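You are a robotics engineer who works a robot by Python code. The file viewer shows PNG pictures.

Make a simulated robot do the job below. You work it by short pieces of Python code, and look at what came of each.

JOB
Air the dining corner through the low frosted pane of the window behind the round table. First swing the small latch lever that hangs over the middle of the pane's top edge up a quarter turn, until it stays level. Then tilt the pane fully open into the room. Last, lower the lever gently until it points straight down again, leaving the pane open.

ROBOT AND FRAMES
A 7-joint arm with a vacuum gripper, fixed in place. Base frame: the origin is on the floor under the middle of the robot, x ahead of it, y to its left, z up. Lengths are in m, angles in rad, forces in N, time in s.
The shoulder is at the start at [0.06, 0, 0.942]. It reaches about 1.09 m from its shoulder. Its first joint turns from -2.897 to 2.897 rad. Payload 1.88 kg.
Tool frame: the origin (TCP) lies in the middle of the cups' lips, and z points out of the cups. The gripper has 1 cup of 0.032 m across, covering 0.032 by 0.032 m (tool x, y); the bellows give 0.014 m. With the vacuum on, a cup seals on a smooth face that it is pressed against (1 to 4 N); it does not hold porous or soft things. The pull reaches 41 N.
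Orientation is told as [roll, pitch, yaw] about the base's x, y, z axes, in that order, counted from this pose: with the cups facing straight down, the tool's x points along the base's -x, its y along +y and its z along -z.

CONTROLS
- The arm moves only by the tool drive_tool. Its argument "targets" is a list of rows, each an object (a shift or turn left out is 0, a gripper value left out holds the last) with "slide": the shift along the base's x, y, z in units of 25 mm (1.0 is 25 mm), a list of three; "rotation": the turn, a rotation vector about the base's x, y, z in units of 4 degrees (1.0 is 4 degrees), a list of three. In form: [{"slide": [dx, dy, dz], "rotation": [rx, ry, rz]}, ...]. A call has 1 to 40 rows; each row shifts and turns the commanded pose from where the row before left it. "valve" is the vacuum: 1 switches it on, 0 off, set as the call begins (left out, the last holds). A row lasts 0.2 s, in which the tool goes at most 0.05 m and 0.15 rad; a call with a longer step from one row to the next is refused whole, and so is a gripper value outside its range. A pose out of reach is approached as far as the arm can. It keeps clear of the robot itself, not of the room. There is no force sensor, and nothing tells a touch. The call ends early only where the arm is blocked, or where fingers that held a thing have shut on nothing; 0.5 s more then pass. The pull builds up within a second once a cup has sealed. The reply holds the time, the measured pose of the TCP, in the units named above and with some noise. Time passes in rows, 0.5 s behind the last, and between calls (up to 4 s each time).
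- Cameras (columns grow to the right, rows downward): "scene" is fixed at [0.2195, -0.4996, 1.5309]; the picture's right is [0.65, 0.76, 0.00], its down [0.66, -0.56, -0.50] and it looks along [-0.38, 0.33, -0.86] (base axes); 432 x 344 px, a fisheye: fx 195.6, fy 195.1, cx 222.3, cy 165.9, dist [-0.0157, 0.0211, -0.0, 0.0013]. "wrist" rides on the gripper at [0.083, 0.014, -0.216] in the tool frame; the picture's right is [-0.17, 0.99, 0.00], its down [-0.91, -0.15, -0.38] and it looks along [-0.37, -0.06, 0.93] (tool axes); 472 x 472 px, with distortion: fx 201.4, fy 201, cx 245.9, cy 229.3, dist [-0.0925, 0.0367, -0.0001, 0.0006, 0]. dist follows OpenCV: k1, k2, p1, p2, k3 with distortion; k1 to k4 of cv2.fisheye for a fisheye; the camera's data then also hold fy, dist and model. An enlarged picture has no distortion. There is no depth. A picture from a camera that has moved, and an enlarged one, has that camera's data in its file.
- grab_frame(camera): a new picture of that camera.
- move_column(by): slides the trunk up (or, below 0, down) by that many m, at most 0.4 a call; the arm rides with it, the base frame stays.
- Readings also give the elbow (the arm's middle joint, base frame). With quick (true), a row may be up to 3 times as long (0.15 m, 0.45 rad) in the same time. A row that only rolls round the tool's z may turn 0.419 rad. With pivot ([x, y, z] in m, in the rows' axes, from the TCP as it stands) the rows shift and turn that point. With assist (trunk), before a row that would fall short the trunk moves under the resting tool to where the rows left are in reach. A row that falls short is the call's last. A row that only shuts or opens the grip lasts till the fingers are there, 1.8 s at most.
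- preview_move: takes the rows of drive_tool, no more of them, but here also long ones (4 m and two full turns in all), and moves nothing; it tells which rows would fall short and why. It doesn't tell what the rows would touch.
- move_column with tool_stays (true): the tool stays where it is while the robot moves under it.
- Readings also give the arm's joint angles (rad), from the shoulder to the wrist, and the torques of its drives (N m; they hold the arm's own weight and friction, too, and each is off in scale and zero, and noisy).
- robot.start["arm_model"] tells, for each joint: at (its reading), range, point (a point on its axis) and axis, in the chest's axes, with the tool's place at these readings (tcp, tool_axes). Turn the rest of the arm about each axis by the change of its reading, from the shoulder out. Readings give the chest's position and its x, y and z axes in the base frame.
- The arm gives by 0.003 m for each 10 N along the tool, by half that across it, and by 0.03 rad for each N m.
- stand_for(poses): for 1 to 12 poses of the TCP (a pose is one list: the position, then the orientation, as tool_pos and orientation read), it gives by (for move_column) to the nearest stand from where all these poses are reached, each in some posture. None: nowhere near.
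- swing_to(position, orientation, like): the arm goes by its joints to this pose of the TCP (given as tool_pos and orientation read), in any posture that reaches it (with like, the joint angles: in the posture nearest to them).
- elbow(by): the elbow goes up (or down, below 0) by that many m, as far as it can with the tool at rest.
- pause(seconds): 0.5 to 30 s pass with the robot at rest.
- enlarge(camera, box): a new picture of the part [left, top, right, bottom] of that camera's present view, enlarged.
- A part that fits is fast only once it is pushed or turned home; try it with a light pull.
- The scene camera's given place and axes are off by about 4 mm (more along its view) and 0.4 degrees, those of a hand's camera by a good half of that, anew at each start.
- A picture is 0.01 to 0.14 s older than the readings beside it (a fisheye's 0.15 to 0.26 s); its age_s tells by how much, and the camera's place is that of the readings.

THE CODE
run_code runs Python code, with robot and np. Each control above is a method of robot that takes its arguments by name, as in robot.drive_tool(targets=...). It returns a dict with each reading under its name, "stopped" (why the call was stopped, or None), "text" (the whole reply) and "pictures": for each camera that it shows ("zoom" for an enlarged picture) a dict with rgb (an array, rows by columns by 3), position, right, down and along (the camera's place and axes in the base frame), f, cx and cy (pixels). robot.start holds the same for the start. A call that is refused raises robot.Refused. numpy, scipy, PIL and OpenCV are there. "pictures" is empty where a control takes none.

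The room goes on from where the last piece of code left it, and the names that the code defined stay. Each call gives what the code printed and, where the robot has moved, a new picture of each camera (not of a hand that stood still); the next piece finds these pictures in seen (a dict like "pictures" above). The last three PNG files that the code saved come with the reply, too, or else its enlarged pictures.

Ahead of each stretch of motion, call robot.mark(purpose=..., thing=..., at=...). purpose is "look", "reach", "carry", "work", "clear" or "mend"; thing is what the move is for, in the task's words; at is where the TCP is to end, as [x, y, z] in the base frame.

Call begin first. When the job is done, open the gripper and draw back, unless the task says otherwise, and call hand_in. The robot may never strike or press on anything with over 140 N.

Request:
begin()

```text
The code runs in /workdir/runs/start0.
time: 0.0
tool_pos: [0.1121, 0.3748, 1.0296]
orientation: [0.0, -0.001, 0.0]
joint angles: [-1.431, -0.208, 0.182, 1.698, -0.55, 1.772, 0.881]
joint torques: [1.02, -5.97, -8.41, -7.34, 0.07, 0.29, 0.0]
elbow: [0.061, -0.0057, 1.3333]
trunk travel left (down, up): [-0.385, 0.205]
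chest position: [-0.0006, 0.0002, 0.942]
chest axes: [[1.0, 0.0, 0.0004], [0.0, 1.0, -0.0008], [-0.0004, 0.0008, 1.0]]
at 0 s; pictures: scene, wrist
```

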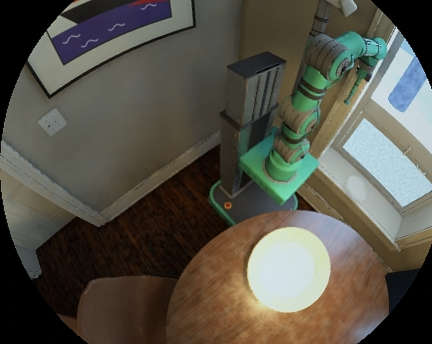

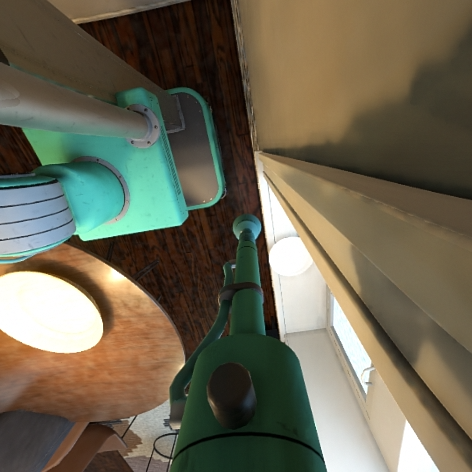

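```python
import json
s=robot.start
print({k:v for k,v in s.items() if k not in('pictures',)})
for k,p in s['pictures'].items(): print(k,{a:b for a,b in p.items() if a!='rgb'})
z=robot.enlarge(camera='scene',box=[310,70,432,250])
print(z['text'])
z=robot.enlarge(camera='wrist',box=[300,270,460,470])
print(z['text'])
```

```text
{'stopped': None, 'text': 'time: 0.0\ntool_pos: [0.1121, 0.3748, 1.0296]\norientation: [0.0, -0.001, 0.0]\njoint angles: [-1.431, -0.208, 0.182, 1.698, -0.55, 1.772, 0.881]\njoint torques: [1.02, -5.97, -8.41, -7.34, 0.07, 0.29, 0.0]\nelbow: [0.061, -0.0057, 1.3333]\ntrunk travel left (down, up): [-0.385, 0.205]\nchest position: [-0.0006, 0.0002, 0.942]\nchest axes: [[1.0, 0.0, 0.0004], [0.0, 1.0, -0.0008], [-0.0004, 0.0008, 1.0]]', 'time': 0.0, 'tool_pos': [0.1121, 0.3748, 1.0296], 'orientation': [0.0, -0.001, 0.0], 'joint angles': [-1.431, -0.208, 0.182, 1.698, -0.55, 1.772, 0.881], 'joint torques': [1.02, -5.97, -8.41, -7.34, 0.07, 0.29, 0.0], 'elbow': [0.061, -0.0057, 1.3333], 'trunk travel left (down, up)': [-0.385, 0.205], 'chest position': [-0.0006, 0.0002, 0.942], 'chest axes': [[1.0, 0.0, 0.0004], [0.0, 1.0, -0.0008], [-0.0004, 0.0008, 1.0]], 'arm_model': {'at': [-1.431, -0.20752, 0.18169, 1.69768, -0.54908, 1.77116, 0.88174], 'range': [[-2.86234, 2.86234], [-1.46608, 2.05949], [-0.45379, 1.65806], [0.03491, 2.56563], [-2.86234, 2.86234], [-2.86234, 2.86234], [-3.00197, 3.00197]], 'point': [[0.0603, -0.0006, -0.1725], [0.0603, -0.0008, 0.0006], [0.0547, -0.0414, 0.1945], [0.0596, -0.0075, 0.3938], [0.0771, 0.117, 0.4208], [0.1131, 0.3733, 0.3948], [0.1131, 0.3734, 0.3248]], 'axis': [[-0.0004, 0.0008, -1.0], [-0.9902, 0.1393, 0.0005], [-0.9902, 0.1393, 0.0005], [-0.9902, 0.1393, 0.0005], [0.1386, 0.9853, -0.1002], [-0.6686, 0.5509, -0.4995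], [-0.0004, 0.0008, -1.0]], 'slides': [False, False, False, False, False, False, False], 'tcp': [0.113, 0.3735, 0.0888], 'tool_axes': [[-1.0, 0.0, 0.0004], [0.0, 1.0, 0.0008], [-0.0004, 0.0008, -1.0]]}}
scene {'position': array([ 0.2195, -0.4996,  1.5309]), 'right': array([0.6487, 0.7611, 0.    ]), 'down': array([ 0.6576, -0.5604, -0.5035]), 'along': array([-0.3832,  0.3266, -0.864 ]), 'f': 195.6, 'cx': 222.3, 'cy': 165.9, 'fy': 195.1, 'dist': array([-0.0157,  0.0211, -0.    ,  0.0013]), 'model': 'fisheye', 'age_s': 0.203}
wrist {'position': array([0.0284, 0.3898, 1.2461]), 'right': array([ 0.1677,  0.9859, -0.0011]), 'down': array([ 0.9144, -0.1551,  0.3739]), 'along': array([ 0.3685, -0.0636, -0.9274]), 'f': 201.4, 'cx': 245.9, 'cy': 229.3, 'fy': 201.0, 'dist': array([-0.0925,  0.0367, -0.0001,  0.0006,  0.    ]), 'model': 'radial', 'age_s': 0.122}
0.51 times; it has an f, cx and cy of its own
2.21 times; it has an f, cx and cy of its own
at 0 s; pictures: 002_zoom.png, 003_zoom.png
```

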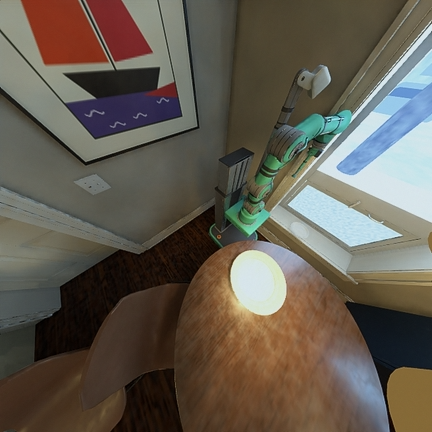

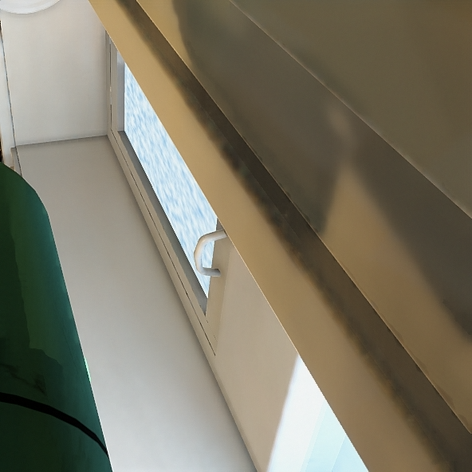

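```python
from PIL import Image
import cv2
def info(p): return {a:b for a,b in p.items() if a!='rgb'}
Z={}
for n,b in dict(a=[330,100,425,220],b=[370,120,420,170],c=[330,100,380,150]).items():
    z=robot.enlarge(camera='scene',box=b)
    print(z['text']); Z[n]=z['pictures']['zoom']; print(info(Z[n]))
    Image.fromarray(Z[n]['rgb']).resize((864,864),Image.BICUBIC).save(f'z{n}.png')
```

```text
1.92 times; it has an f, cx and cy of its own
{'position': array([ 0.2195, -0.4996,  1.5309]), 'right': array([0.6487, 0.7611, 0.    ]), 'down': array([ 0.6576, -0.5604, -0.5035]), 'along': array([-0.3832,  0.3266, -0.864 ]), 'f': 376.3, 'cx': -231.9, 'cy': 237.0, 'age_s': 0.203}
3.28 times; it has an f, cx and cy of its own
{'position': array([ 0.2195, -0.4996,  1.5309]), 'right': array([0.6487, 0.7611, 0.    ]), 'down': array([ 0.6576, -0.5604, -0.5035]), 'along': array([-0.3832,  0.3266, -0.864 ]), 'f': 642.1, 'cx': -606.4, 'cy': 326.3, 'age_s': 0.203}
4.57 times; it has an f, cx and cy of its own
{'position': array([ 0.2195, -0.4996,  1.5309]), 'right': array([0.6487, 0.7611, 0.    ]), 'down': array([ 0.6576, -0.5604, -0.5035]), 'along': array([-0.3832,  0.3266, -0.864 ]), 'f': 894.1, 'cx': -552.0, 'cy': 462.8, 'age_s': 0.203}
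at 0 s; pictures: za.png, zb.png, zc.png
```

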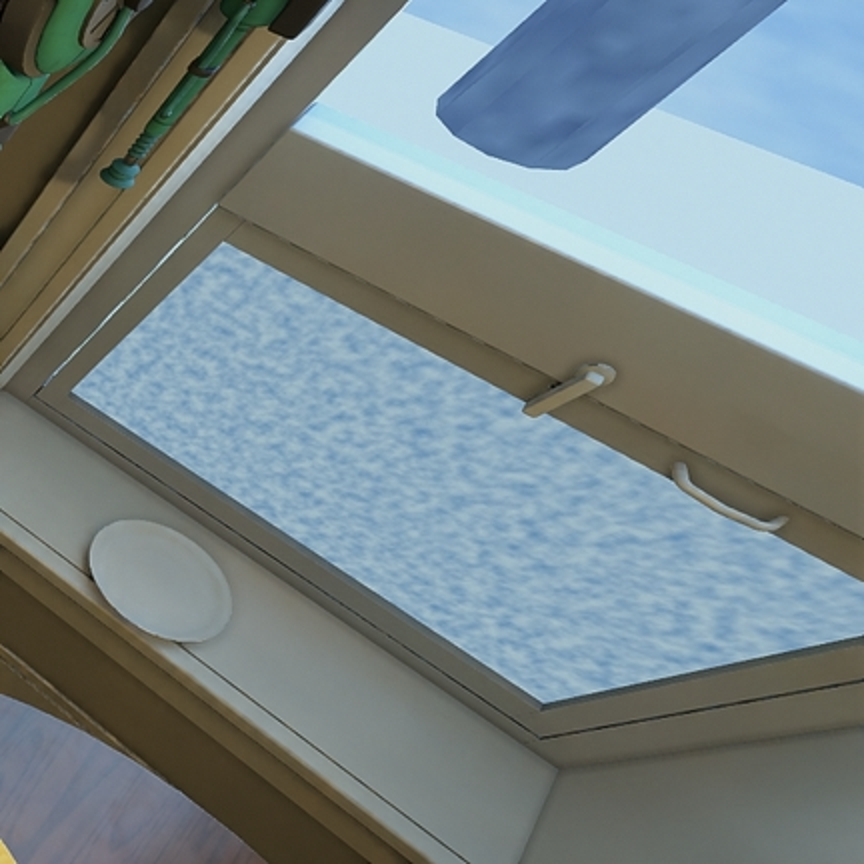

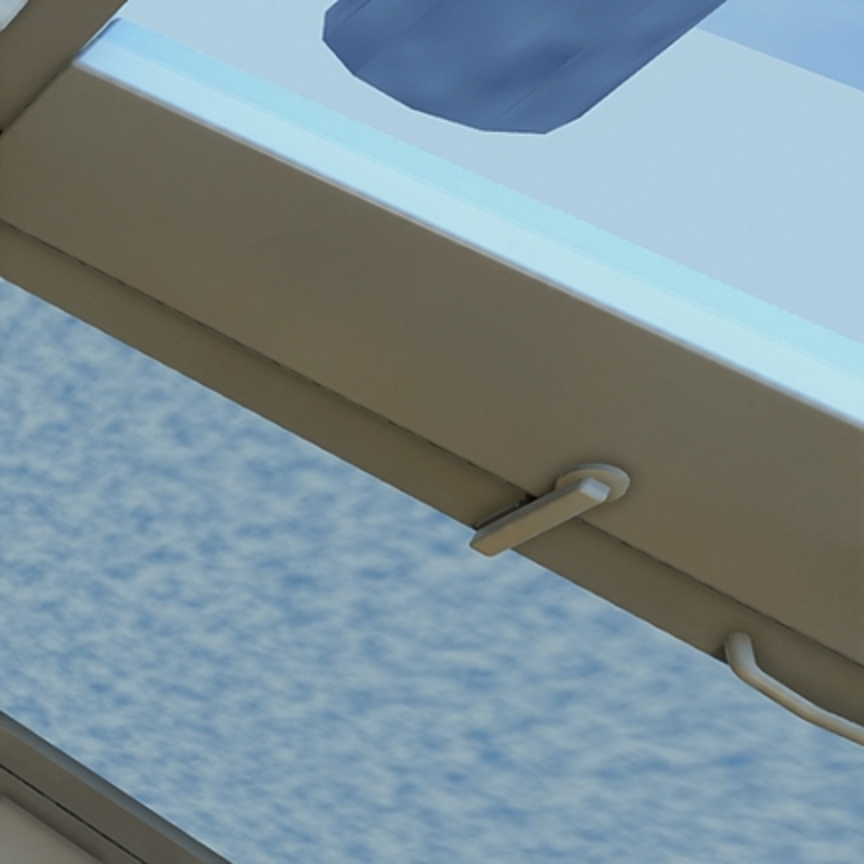

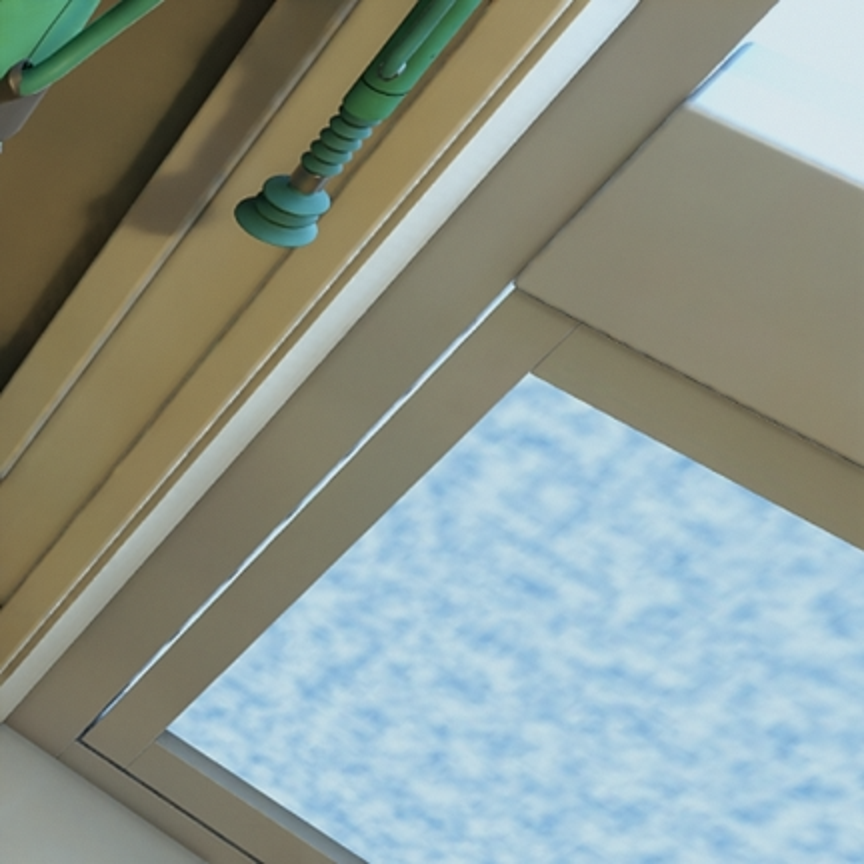

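```python
def zoom(n,cam,b,S=2):
    z=robot.enlarge(camera=cam,box=b)
    Z[n]=z['pictures']['zoom']; print(n,z['text'],Z[n]['rgb'].shape)
    h,w=Z[n]['rgb'].shape[:2]
    Image.fromarray(Z[n]['rgb']).resize((w*S,h*S),Image.BICUBIC).save(f'z{n}.png')
    return Z[n]
def ray(p,u,v,S=2):
    u=(u+.5)/S-.5; v=(v+.5)/S-.5
    if 'dist' in p:
        K=np.array([[p['f'],0,p['cx']],[0,p['fy'],p['cy']],[0,0,1]])
        pt=np.array([[[u,v]]],float)
        if p['model']=='fisheye': x,y=cv2.fisheye.undistortPoints(pt,K,np.array(p['dist']))[0,0]
        else: x,y=cv2.undistortPoints(pt,K,np.array(p['dist']))[0,0]
    else: x=(u-p['cx'])/p['f']; y=(v-p['cy'])/p['f']
    d=x*p['right']+y*p['down']+p['along']
    return np.array(p['position']),d/np.linalg.norm(d)
def tri(*rs):
    A=np.zeros((3,3));b=np.zeros(3)
    for o,d in rs:
        M=np.eye(3)-np.outer(d,d);A+=M;b+=M@o
    X=np.linalg.solve(A,b)
    return X,[float(np.linalg.norm(np.cross(X-o,d))) for o,d in rs]
def onp(r,ax,val):
    o,d=r; return o+d*(val-o[ax])/d[ax]
np.set_printoptions(precision=4,suppress=True)
zoom('d','wrist',[320,290,400,410])
zoom('e','scene',[385,150,432,220])
zoom('f','wrist',[240,200,340,350])
```

```text
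d 3.63 times; it has an f, cx and cy of its own (472, 472, 3)
e 2.89 times; it has an f, cx and cy of its own (432, 432, 3)
f 3.02 times; it has an f, cx and cy of its own (472, 472, 3)
at 0 s; pictures: zd.png, ze.png, zf.png
```

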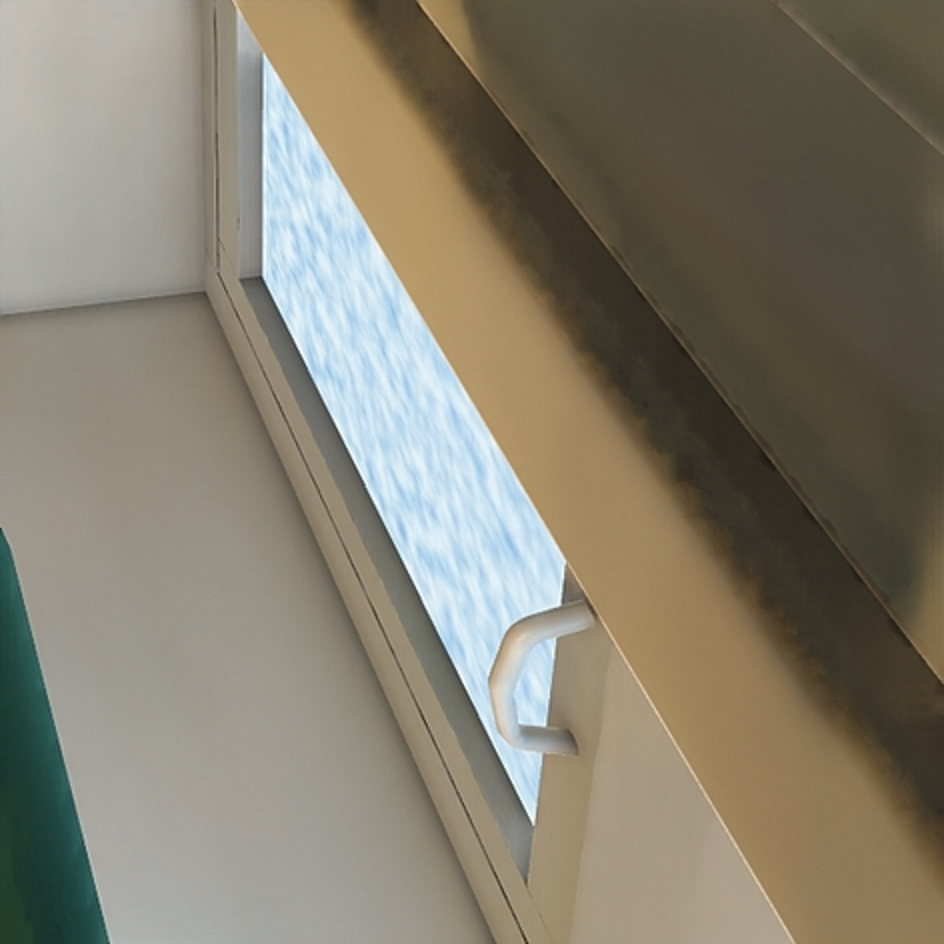

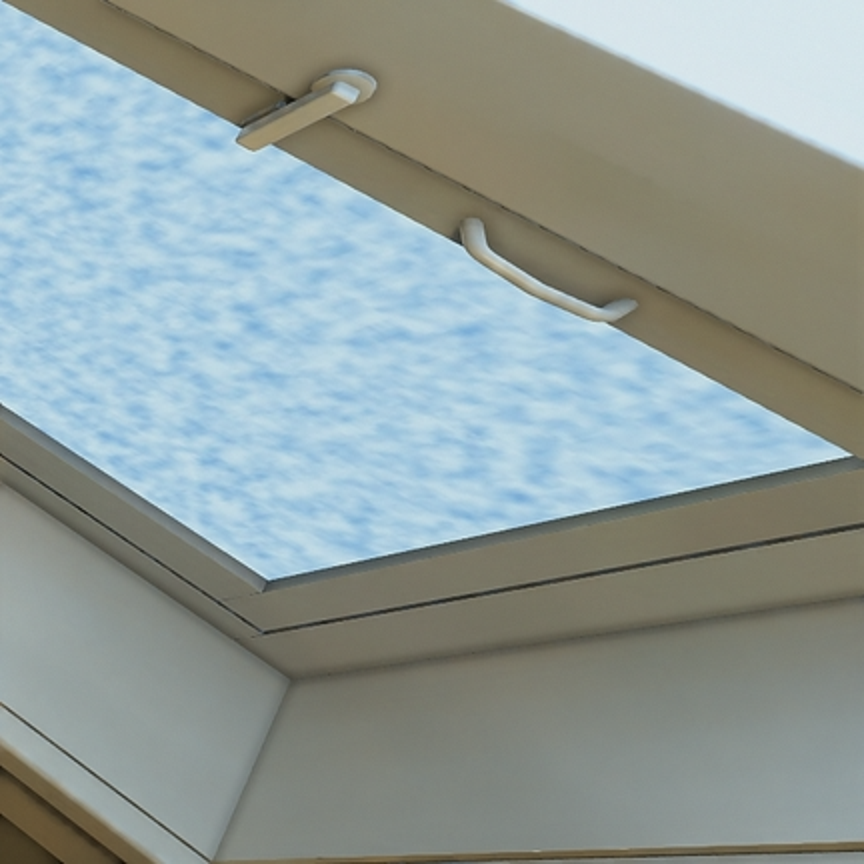

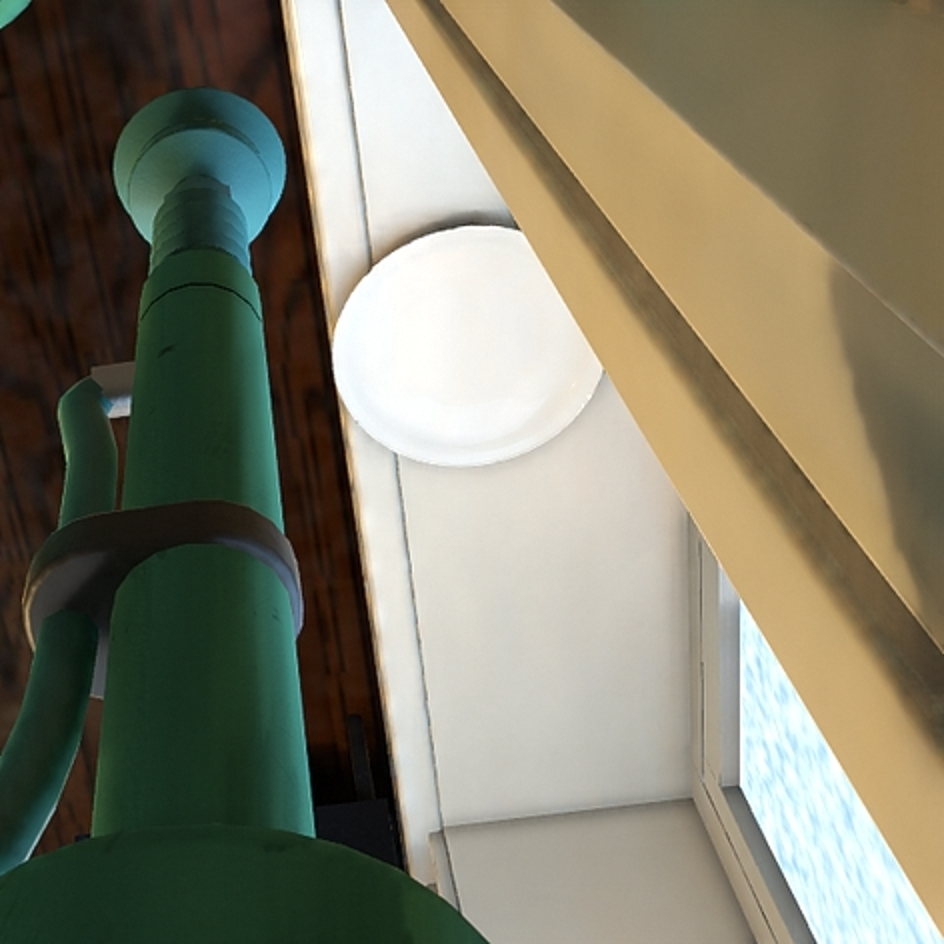

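```python
d,e,a,b,c,f=[Z[k] for k in 'deabcf']
print('recess corner',tri(ray(d,206,292),ray(e,290,680)))
print('sash outer corner',tri(ray(d,218,272),ray(e,263,633)))
print('sash inner corner',tri(ray(d,240,279),ray(e,264,593)))
print('glass corner',tri(ray(d,263,276),ray(e,271,581)))
print('handle far foot',tri(ray(d,574,742),ray(e,631,305)))
print('handle near foot',tri(ray(d,590,612),ray(e,471,226)))
print('sill corner',tri(ray(f,443,828),ray(e,214,858)))
```

```text
recess corner (array([0.996 , 0.6697, 0.4476]), [0.00521650305189528, 0.005216503051895354])
sash outer corner (array([0.949 , 0.6702, 0.4724]), [0.0043483934624706936, 0.004348393462471044])
sash inner corner (array([0.9142, 0.6714, 0.5084]), [0.004761335131570181, 0.004761335131570222])
glass corner (array([0.9138, 0.6868, 0.5091]), [0.0042663051161290245, 0.004266305116128872])
handle far foot (array([0.7709, 0.6689, 0.8638]), [0.00459225124179785, 0.004592251241797782])
handle near foot (array([0.6886, 0.6692, 0.8616]), [0.005884586883342748, 0.005884586883342963])
sill corner (array([0.9937, 0.4493, 0.4518]), [0.002648918869438795, 0.0026489188694391015])
at 0 s; pictures: none, as the robot has not moved
```

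```python
Y=0.67
for n,(p,u,v) in dict(rose=(b,595,485),leverTopFront=(b,592,490),levertip=(b,480,550),sashTL=(c,517,288),sashBL=(c,80,740),glassTL=(c,531,373),glassBL=(c,160,738),sashBR=(e,263,633),glassBR=(e,264,593),glassTR=(e,856,458),sashtopmid=(b,620,541),glasstopmid=(b,560,574),transomtop=(b,560,298),transomtopL=(c,688,108),recessBL=(c,5,722),recessBR=(e,290,680),h1=(e,471,226),h2=(e,631,305)).items():
    print(n,onp(ray(p,u,v),1,Y), onp(ray(p,u,v),1,Y-0.025))
print('plate',tri(ray(f,468,345),ray(a,160,580)))
print('cup',onp(ray(c,276,222),1,0.3748))
zoom('g','scene',[392,135,412,158])
zoom('h','scene',[250,0,400,130])
zoom('i','scene',[200,130,400,320])
```

```text
rose [0.5722 0.67   0.8964] [0.5647 0.645  0.9099]
leverTopFront [0.574  0.67   0.8931] [0.5664 0.645  0.9067]
levertip [0.5759 0.67   0.8301] [0.5683 0.645  0.8451]
sashTL [0.1907 0.67   0.8728] [0.1913 0.645  0.8869]
sashBL [0.1901 0.67   0.4627] [0.1908 0.645  0.4855]
glassTL [0.2257 0.67   0.838 ] [0.2256 0.645  0.8529]
glassBL [0.2271 0.67   0.5035] [0.2269 0.645  0.5255]
sashBR [0.9475 0.67   0.4678] [0.932  0.645  0.4905]
glassBR [0.9119 0.67   0.5044] [0.8971 0.645  0.5263]
glassTR [0.9016 0.67   0.8405] [0.887  0.645  0.8552]
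sashtopmid [0.6076 0.67   0.8746] [0.5993 0.645  0.8886]
glasstopmid [0.6102 0.67   0.8407] [0.6019 0.645  0.8554]
transomtop [0.4716 0.67   0.9776] [0.4662 0.645  0.9894]
transomtopL [0.1898 0.67   0.9801] [0.1904 0.645  0.9919]
recessBL [0.1434 0.67   0.437 ] [0.145  0.645  0.4604]
recessBR [0.9948 0.67   0.4415] [0.9782 0.645  0.4648]
h1 [0.6878 0.67   0.8548] [0.6778 0.645  0.8693]
h2 [0.7708 0.67   0.8582] [0.759  0.645  0.8725]
plate (array([0.5044, 0.5132, 0.4546]), [0.0014534914793447686, 0.001453491479344809])
cup [0.1103 0.3748 1.0177]
g 7.77 times; it has an f, cx and cy of its own (432, 432, 3)
h 1.10 times; it has an f, cx and cy of its own (432, 432, 3)
i 0.92 times; it has an f, cx and cy of its own (432, 432, 3)
at 0 s; pictures: zg.png, zh.png, zi.png
```

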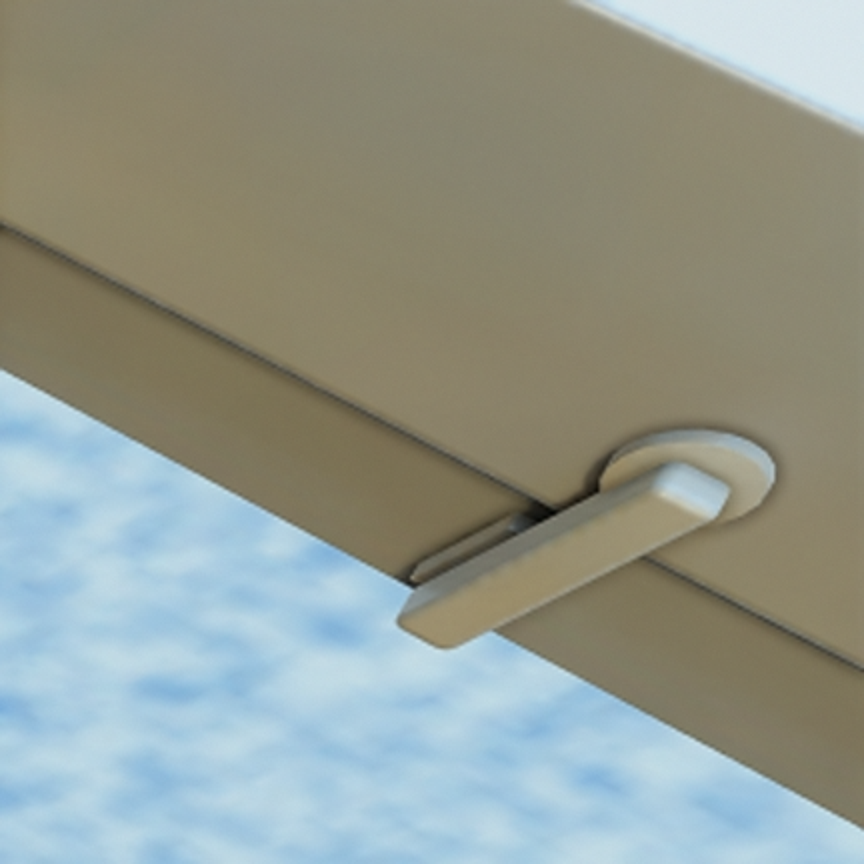

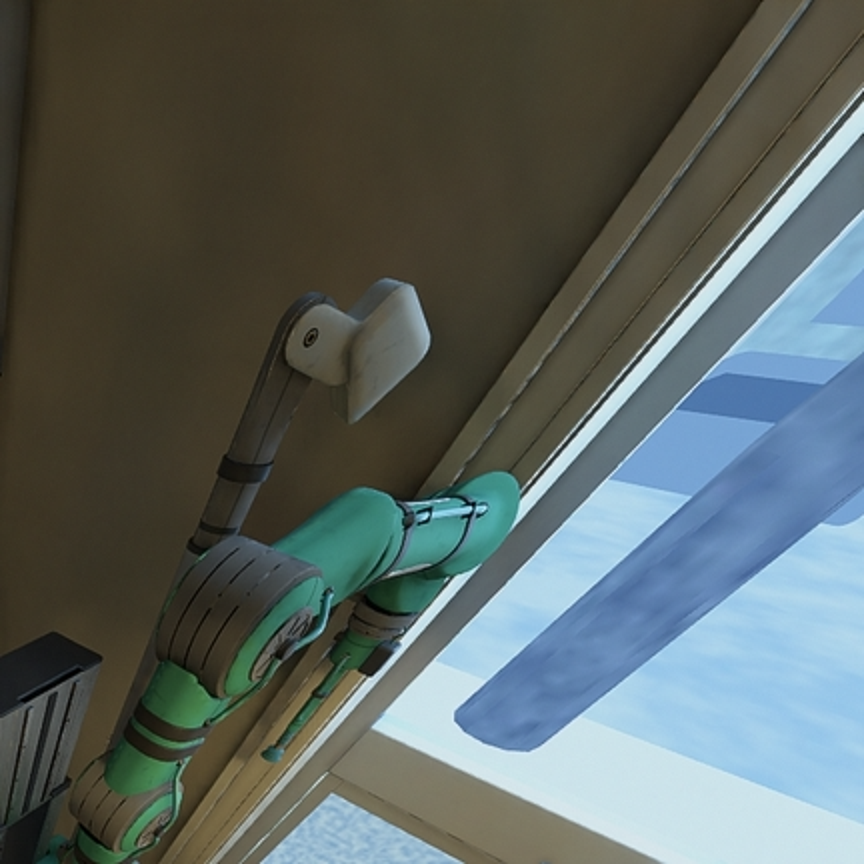

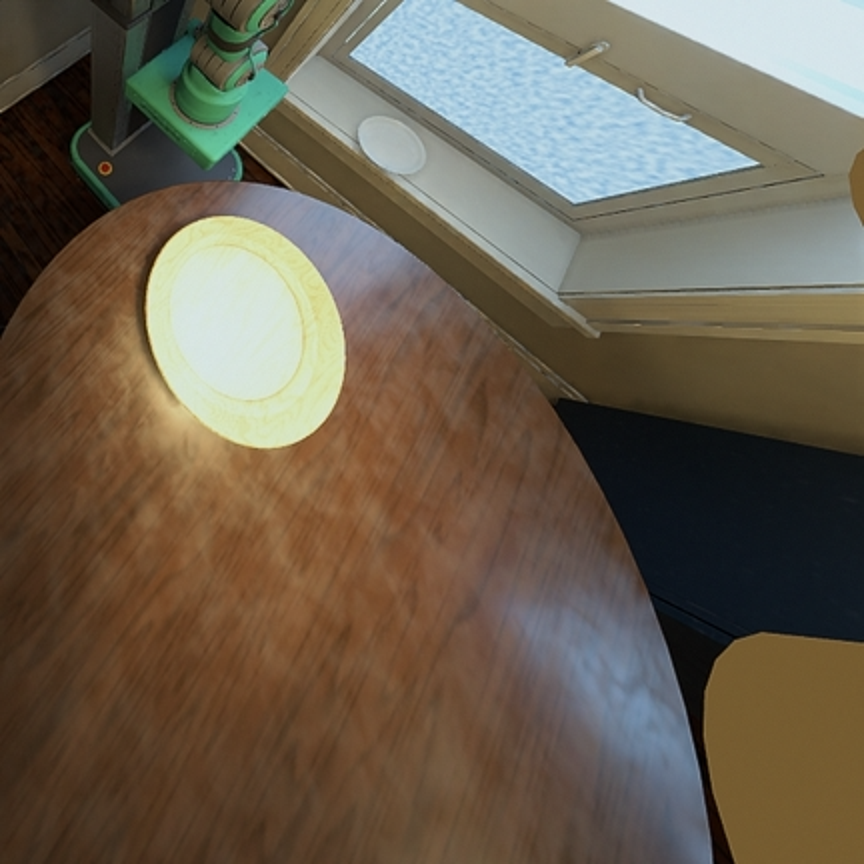

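```python
zoom('j','scene',[300,100,432,260])
zoom('k','wrist',[0,0,472,472])
zoom('l','wrist',[0,200,280,472])
```

```text
j 0.80 times; it has an f, cx and cy of its own (432, 432, 3)
k 0.94 times; it has an f, cx and cy of its own (472, 472, 3)
l 1.60 times; it has an f, cx and cy of its own (472, 472, 3)
at 0 s; pictures: zj.png, zk.png, zl.png
```

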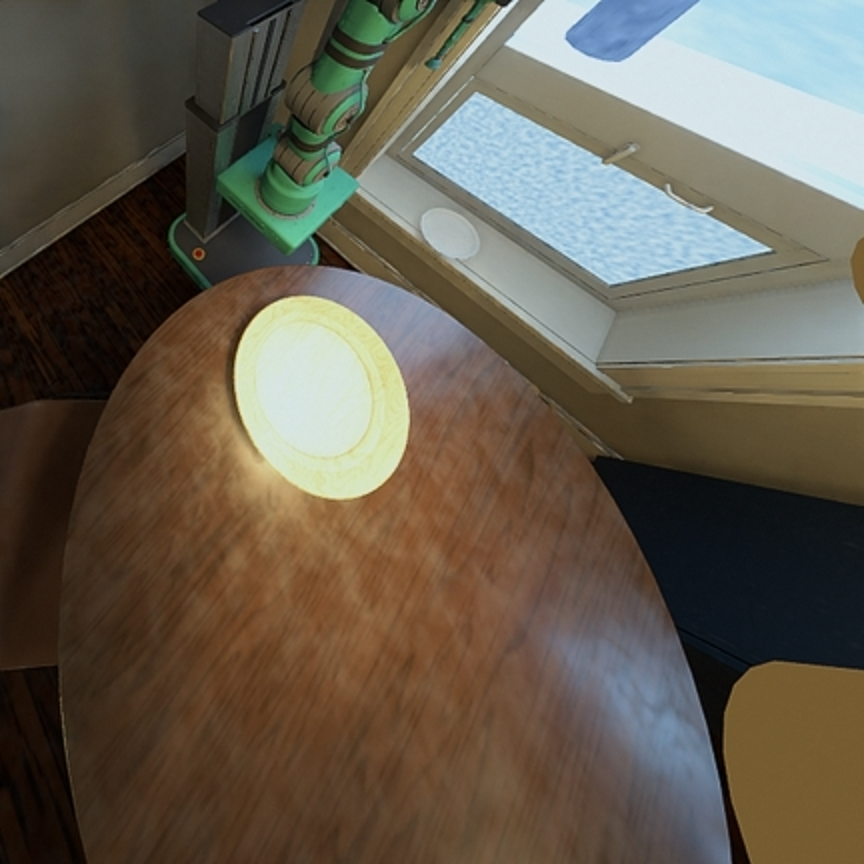

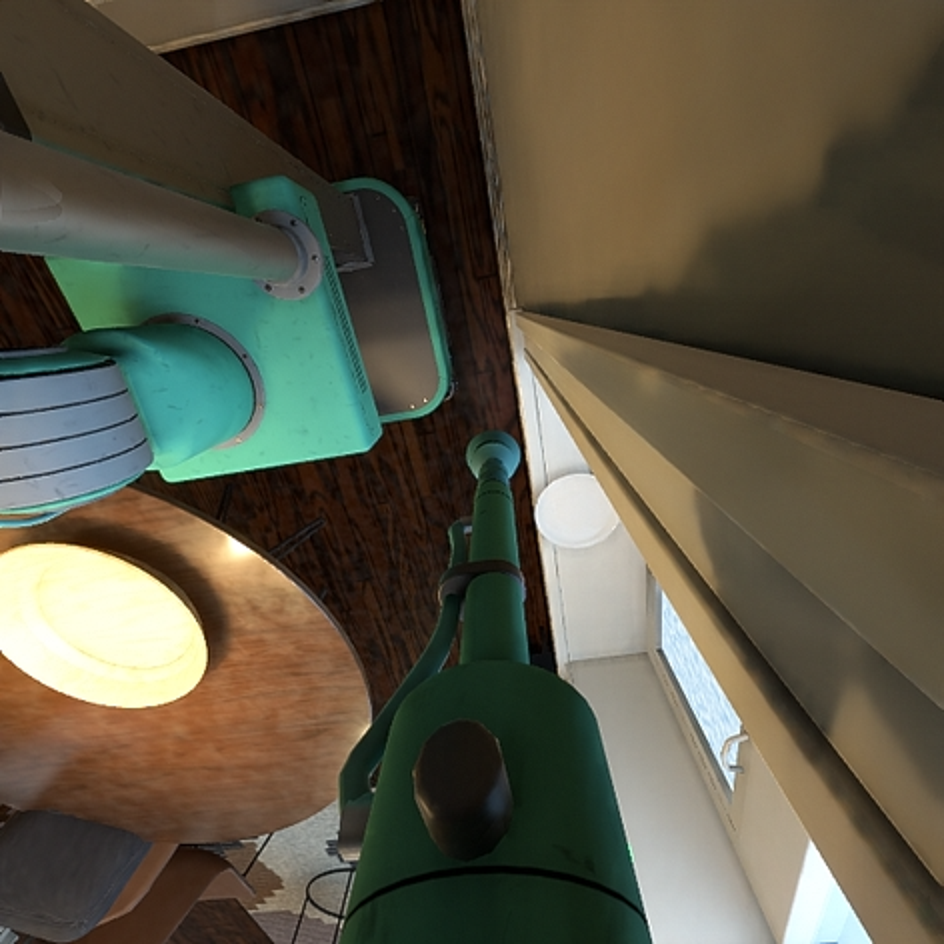

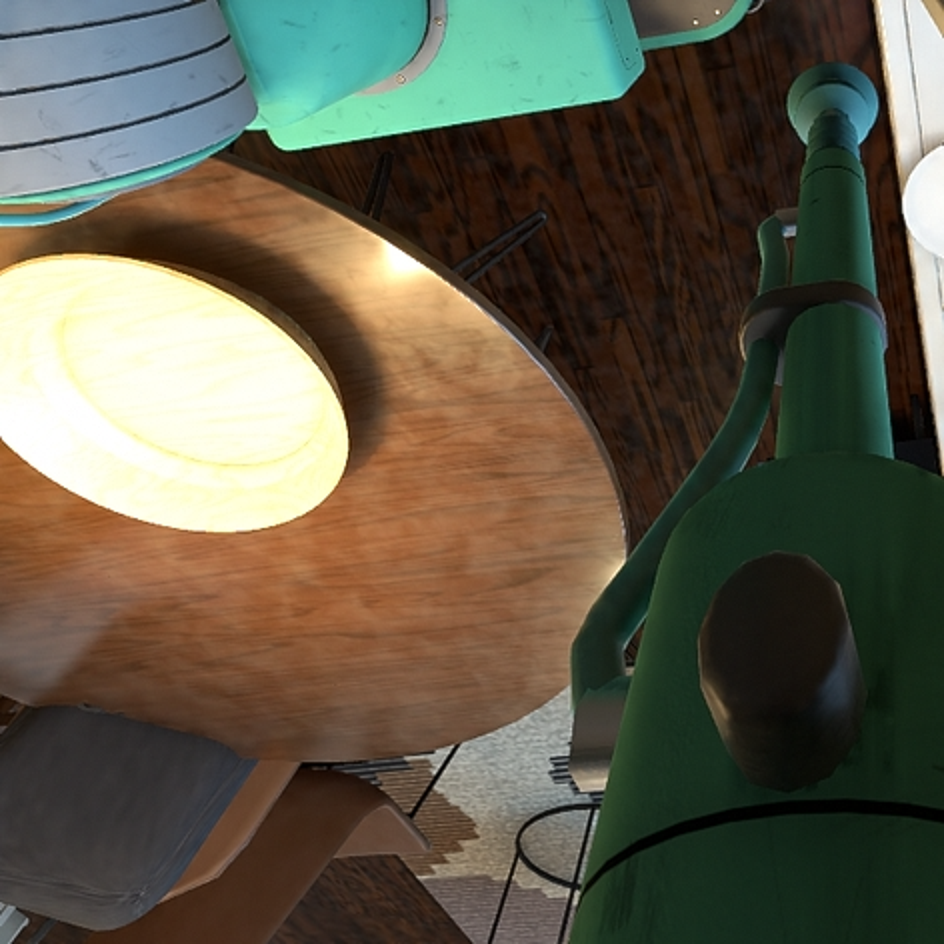

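```python
j,k,l,g,h=[Z[x] for x in 'jklgh']
print('dish',tri(ray(j,314,388),ray(l,185,375)))
for z0 in (0.72,0.76):
  print(z0)
  for u,v in [(300,266),(400,288),(520,380),(600,470),(680,640),(100,405),(62,600)]: print(' tab scene',onp(ray(j,u,v),2,z0))
  for u,v in [(230,160),(400,240),(540,355),(626,530),(560,695),(350,760)]: print(' tab wrist',onp(ray(l,u,v),2,z0))
for u,v in [(726,740),(770,662),(852,270),(862,305),(862,238),(760,860)]: print('yellow',ray(j,u,v)[1])
print('trim')
for u,v in [(517,311),(700,345),(900,390)]: print(onp(ray(k,u,v),2,1.0),onp(ray(k,u,v),1,0.47))
for u,v in [(530,362),(700,640),(850,890)]: print(onp(ray(k,u,v),2,1.0),onp(ray(k,u,v),1,0.45))
for u,v in [(598,362),(800,364),(632,398),(800,404),(800,390)]: print(onp(ray(j,u,v),1,0.45),onp(ray(j,u,v),1,0.43))
for n,(u,v) in dict(TLf=(652,490),TRf=(712,520),TLb=(672,463),TRb=(730,489),BLf=(397,622),BRf=(447,651),BLb=(412,592),roseTop=(712,432),roseR=(776,477),roseL=(600,482),roseC=(686,480)).items(): print(n,[onp(ray(g,u,v),1,y) for y in (0.67,0.66,0.65)])
```

```text
dish (array([ 0.4025, -0.3217,  0.7536]), [0.007323162846910395, 0.007323162846910239])
0.72
 tab scene [ 0.2239 -0.1234  0.72  ]
 tab scene [0.4239 0.0245 0.72  ]
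 tab scene [0.7031 0.0462 0.72  ]
 tab scene [0.8681 0.0068 0.72  ]
 tab scene [ 1.0229 -0.136   0.72  ]
 tab scene [ 0.1414 -0.6831  0.72  ]
 tab scene [ 0.3329 -0.8796  0.72  ]
 tab wrist [ 0.1926 -0.1927  0.72  ]
 tab wrist [ 0.2991 -0.0753  0.72  ]
 tab wrist [0.456  0.0104 0.72  ]
 tab wrist [0.7281 0.0229 0.72  ]
 tab wrist [ 1.0369 -0.1631  0.72  ]
 tab wrist [ 1.1429 -0.5244  0.72  ]
0.76
 tab scene [ 0.2237 -0.142   0.76  ]
 tab scene [ 0.4138 -0.0013  0.76  ]
 tab scene [0.6793 0.0193 0.76  ]
 tab scene [ 0.8361 -0.0181  0.76  ]
 tab scene [ 0.9833 -0.1539  0.76  ]
 tab scene [ 0.1453 -0.6741  0.76  ]
 tab scene [ 0.3273 -0.8609  0.76  ]
 tab wrist [ 0.1802 -0.1484  0.76  ]
 tab wrist [ 0.2785 -0.04    0.76  ]
 tab wrist [0.4235 0.0392 0.76  ]
 tab wrist [0.6749 0.0508 0.76  ]
 tab wrist [ 0.9602 -0.121   0.76  ]
 tab wrist [ 1.0581 -0.4549  0.76  ]
yellow [ 0.7098  0.2439 -0.6609]
yellow [ 0.6981  0.3445 -0.6277]
yellow [ 0.491   0.7614 -0.4233]
yellow [ 0.5214  0.7316 -0.4391]
yellow [ 0.4674  0.7893 -0.3982]
yellow [ 0.7386  0.1724 -0.6517]
trim
[0.0335 0.404  1.    ] [ 0.0571  0.47   -0.1397]
[0.0721 0.5135 1.    ] [0.0567 0.47   1.0865]
[0.1225 0.6425 1.    ] [0.0583 0.47   1.168 ]
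[0.0646 0.4078 1.    ] [0.1493 0.45   0.4251]
[0.3218 0.5218 1.    ] [0.1622 0.45   1.1339]
[0.7901 0.726  1.    ] [0.1648 0.45   1.202 ]
[0.9927 0.45   0.4563] [0.9764 0.43   0.4789]
[1.009  0.45   0.8035] [0.9924 0.43   0.8188]
[1.1136 0.45   0.4219] [1.0948 0.43   0.4453]
[1.1045 0.45   0.7242] [1.0858 0.43   0.7412]
[1.07   0.45   0.7529] [1.0521 0.43   0.7692]
TLf [array([0.5696, 0.67  , 0.8897]), array([0.5666, 0.66  , 0.8952]), array([0.5637, 0.65  , 0.9007])]
TRf [array([0.5828, 0.67  , 0.8899]), array([0.5796, 0.66  , 0.8954]), array([0.5765, 0.65  , 0.9009])]
TLb [array([0.566 , 0.67  , 0.8976]), array([0.563 , 0.66  , 0.9031]), array([0.5601, 0.65  , 0.9085])]
TRb [array([0.578 , 0.67  , 0.8984]), array([0.5749, 0.66  , 0.9038]), array([0.5718, 0.65  , 0.9092])]
BLf [array([0.5701, 0.67  , 0.8298]), array([0.5671, 0.66  , 0.8358]), array([0.5641, 0.65  , 0.8418])]
BRf [array([0.5827, 0.67  , 0.8293]), array([0.5796, 0.66  , 0.8353]), array([0.5765, 0.65  , 0.8413])]
BLb [array([0.5649, 0.67  , 0.8387]), array([0.562 , 0.66  , 0.8446]), array([0.559 , 0.65  , 0.8505])]
roseTop [array([0.5638, 0.67  , 0.9084]), array([0.5608, 0.66  , 0.9137]), array([0.5579, 0.65  , 0.9191])]
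roseR [array([0.5803, 0.67  , 0.9058]), array([0.5773, 0.66  , 0.9111]), array([0.5742, 0.65  , 0.9165])]
roseL [array([0.5621, 0.67  , 0.8857]), array([0.5591, 0.66  , 0.8912]), array([0.5562, 0.65  , 0.8967])]
roseC [array([0.5712, 0.67  , 0.8956]), array([0.5682, 0.66  , 0.901 ]), array([0.5652, 0.65  , 0.9064])]
at 0 s; pictures: none, as the robot has not moved
```

```python
zoom('m','scene',[400,150,432,300])
zoom('n','scene',[380,60,432,260])
zoom('o','wrist',[0,380,200,472])
for q in 'mn': print(info(Z[q]))
```

```text
m 0.97 times; it has an f, cx and cy of its own (432, 432, 3)
n 0.51 times; it has an f, cx and cy of its own (432, 432, 3)
o 2.30 times; it has an f, cx and cy of its own (472, 472, 3)
{'position': array([ 0.2195, -0.4996,  1.5309]), 'right': array([0.6487, 0.7611, 0.    ]), 'down': array([ 0.6576, -0.5604, -0.5035]), 'along': array([-0.3832,  0.3266, -0.864 ]), 'f': 189.5, 'cx': 25.6, 'cy': 25.6, 'age_s': 0.203}
{'position': array([ 0.2195, -0.4996,  1.5309]), 'right': array([0.6487, 0.7611, 0.    ]), 'down': array([ 0.6576, -0.5604, -0.5035]), 'along': array([-0.3832,  0.3266, -0.864 ]), 'f': 100.7, 'cx': 215.8, 'cy': 215.8, 'age_s': 0.203}
at 0 s; pictures: zm.png, zn.png, zo.png
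```

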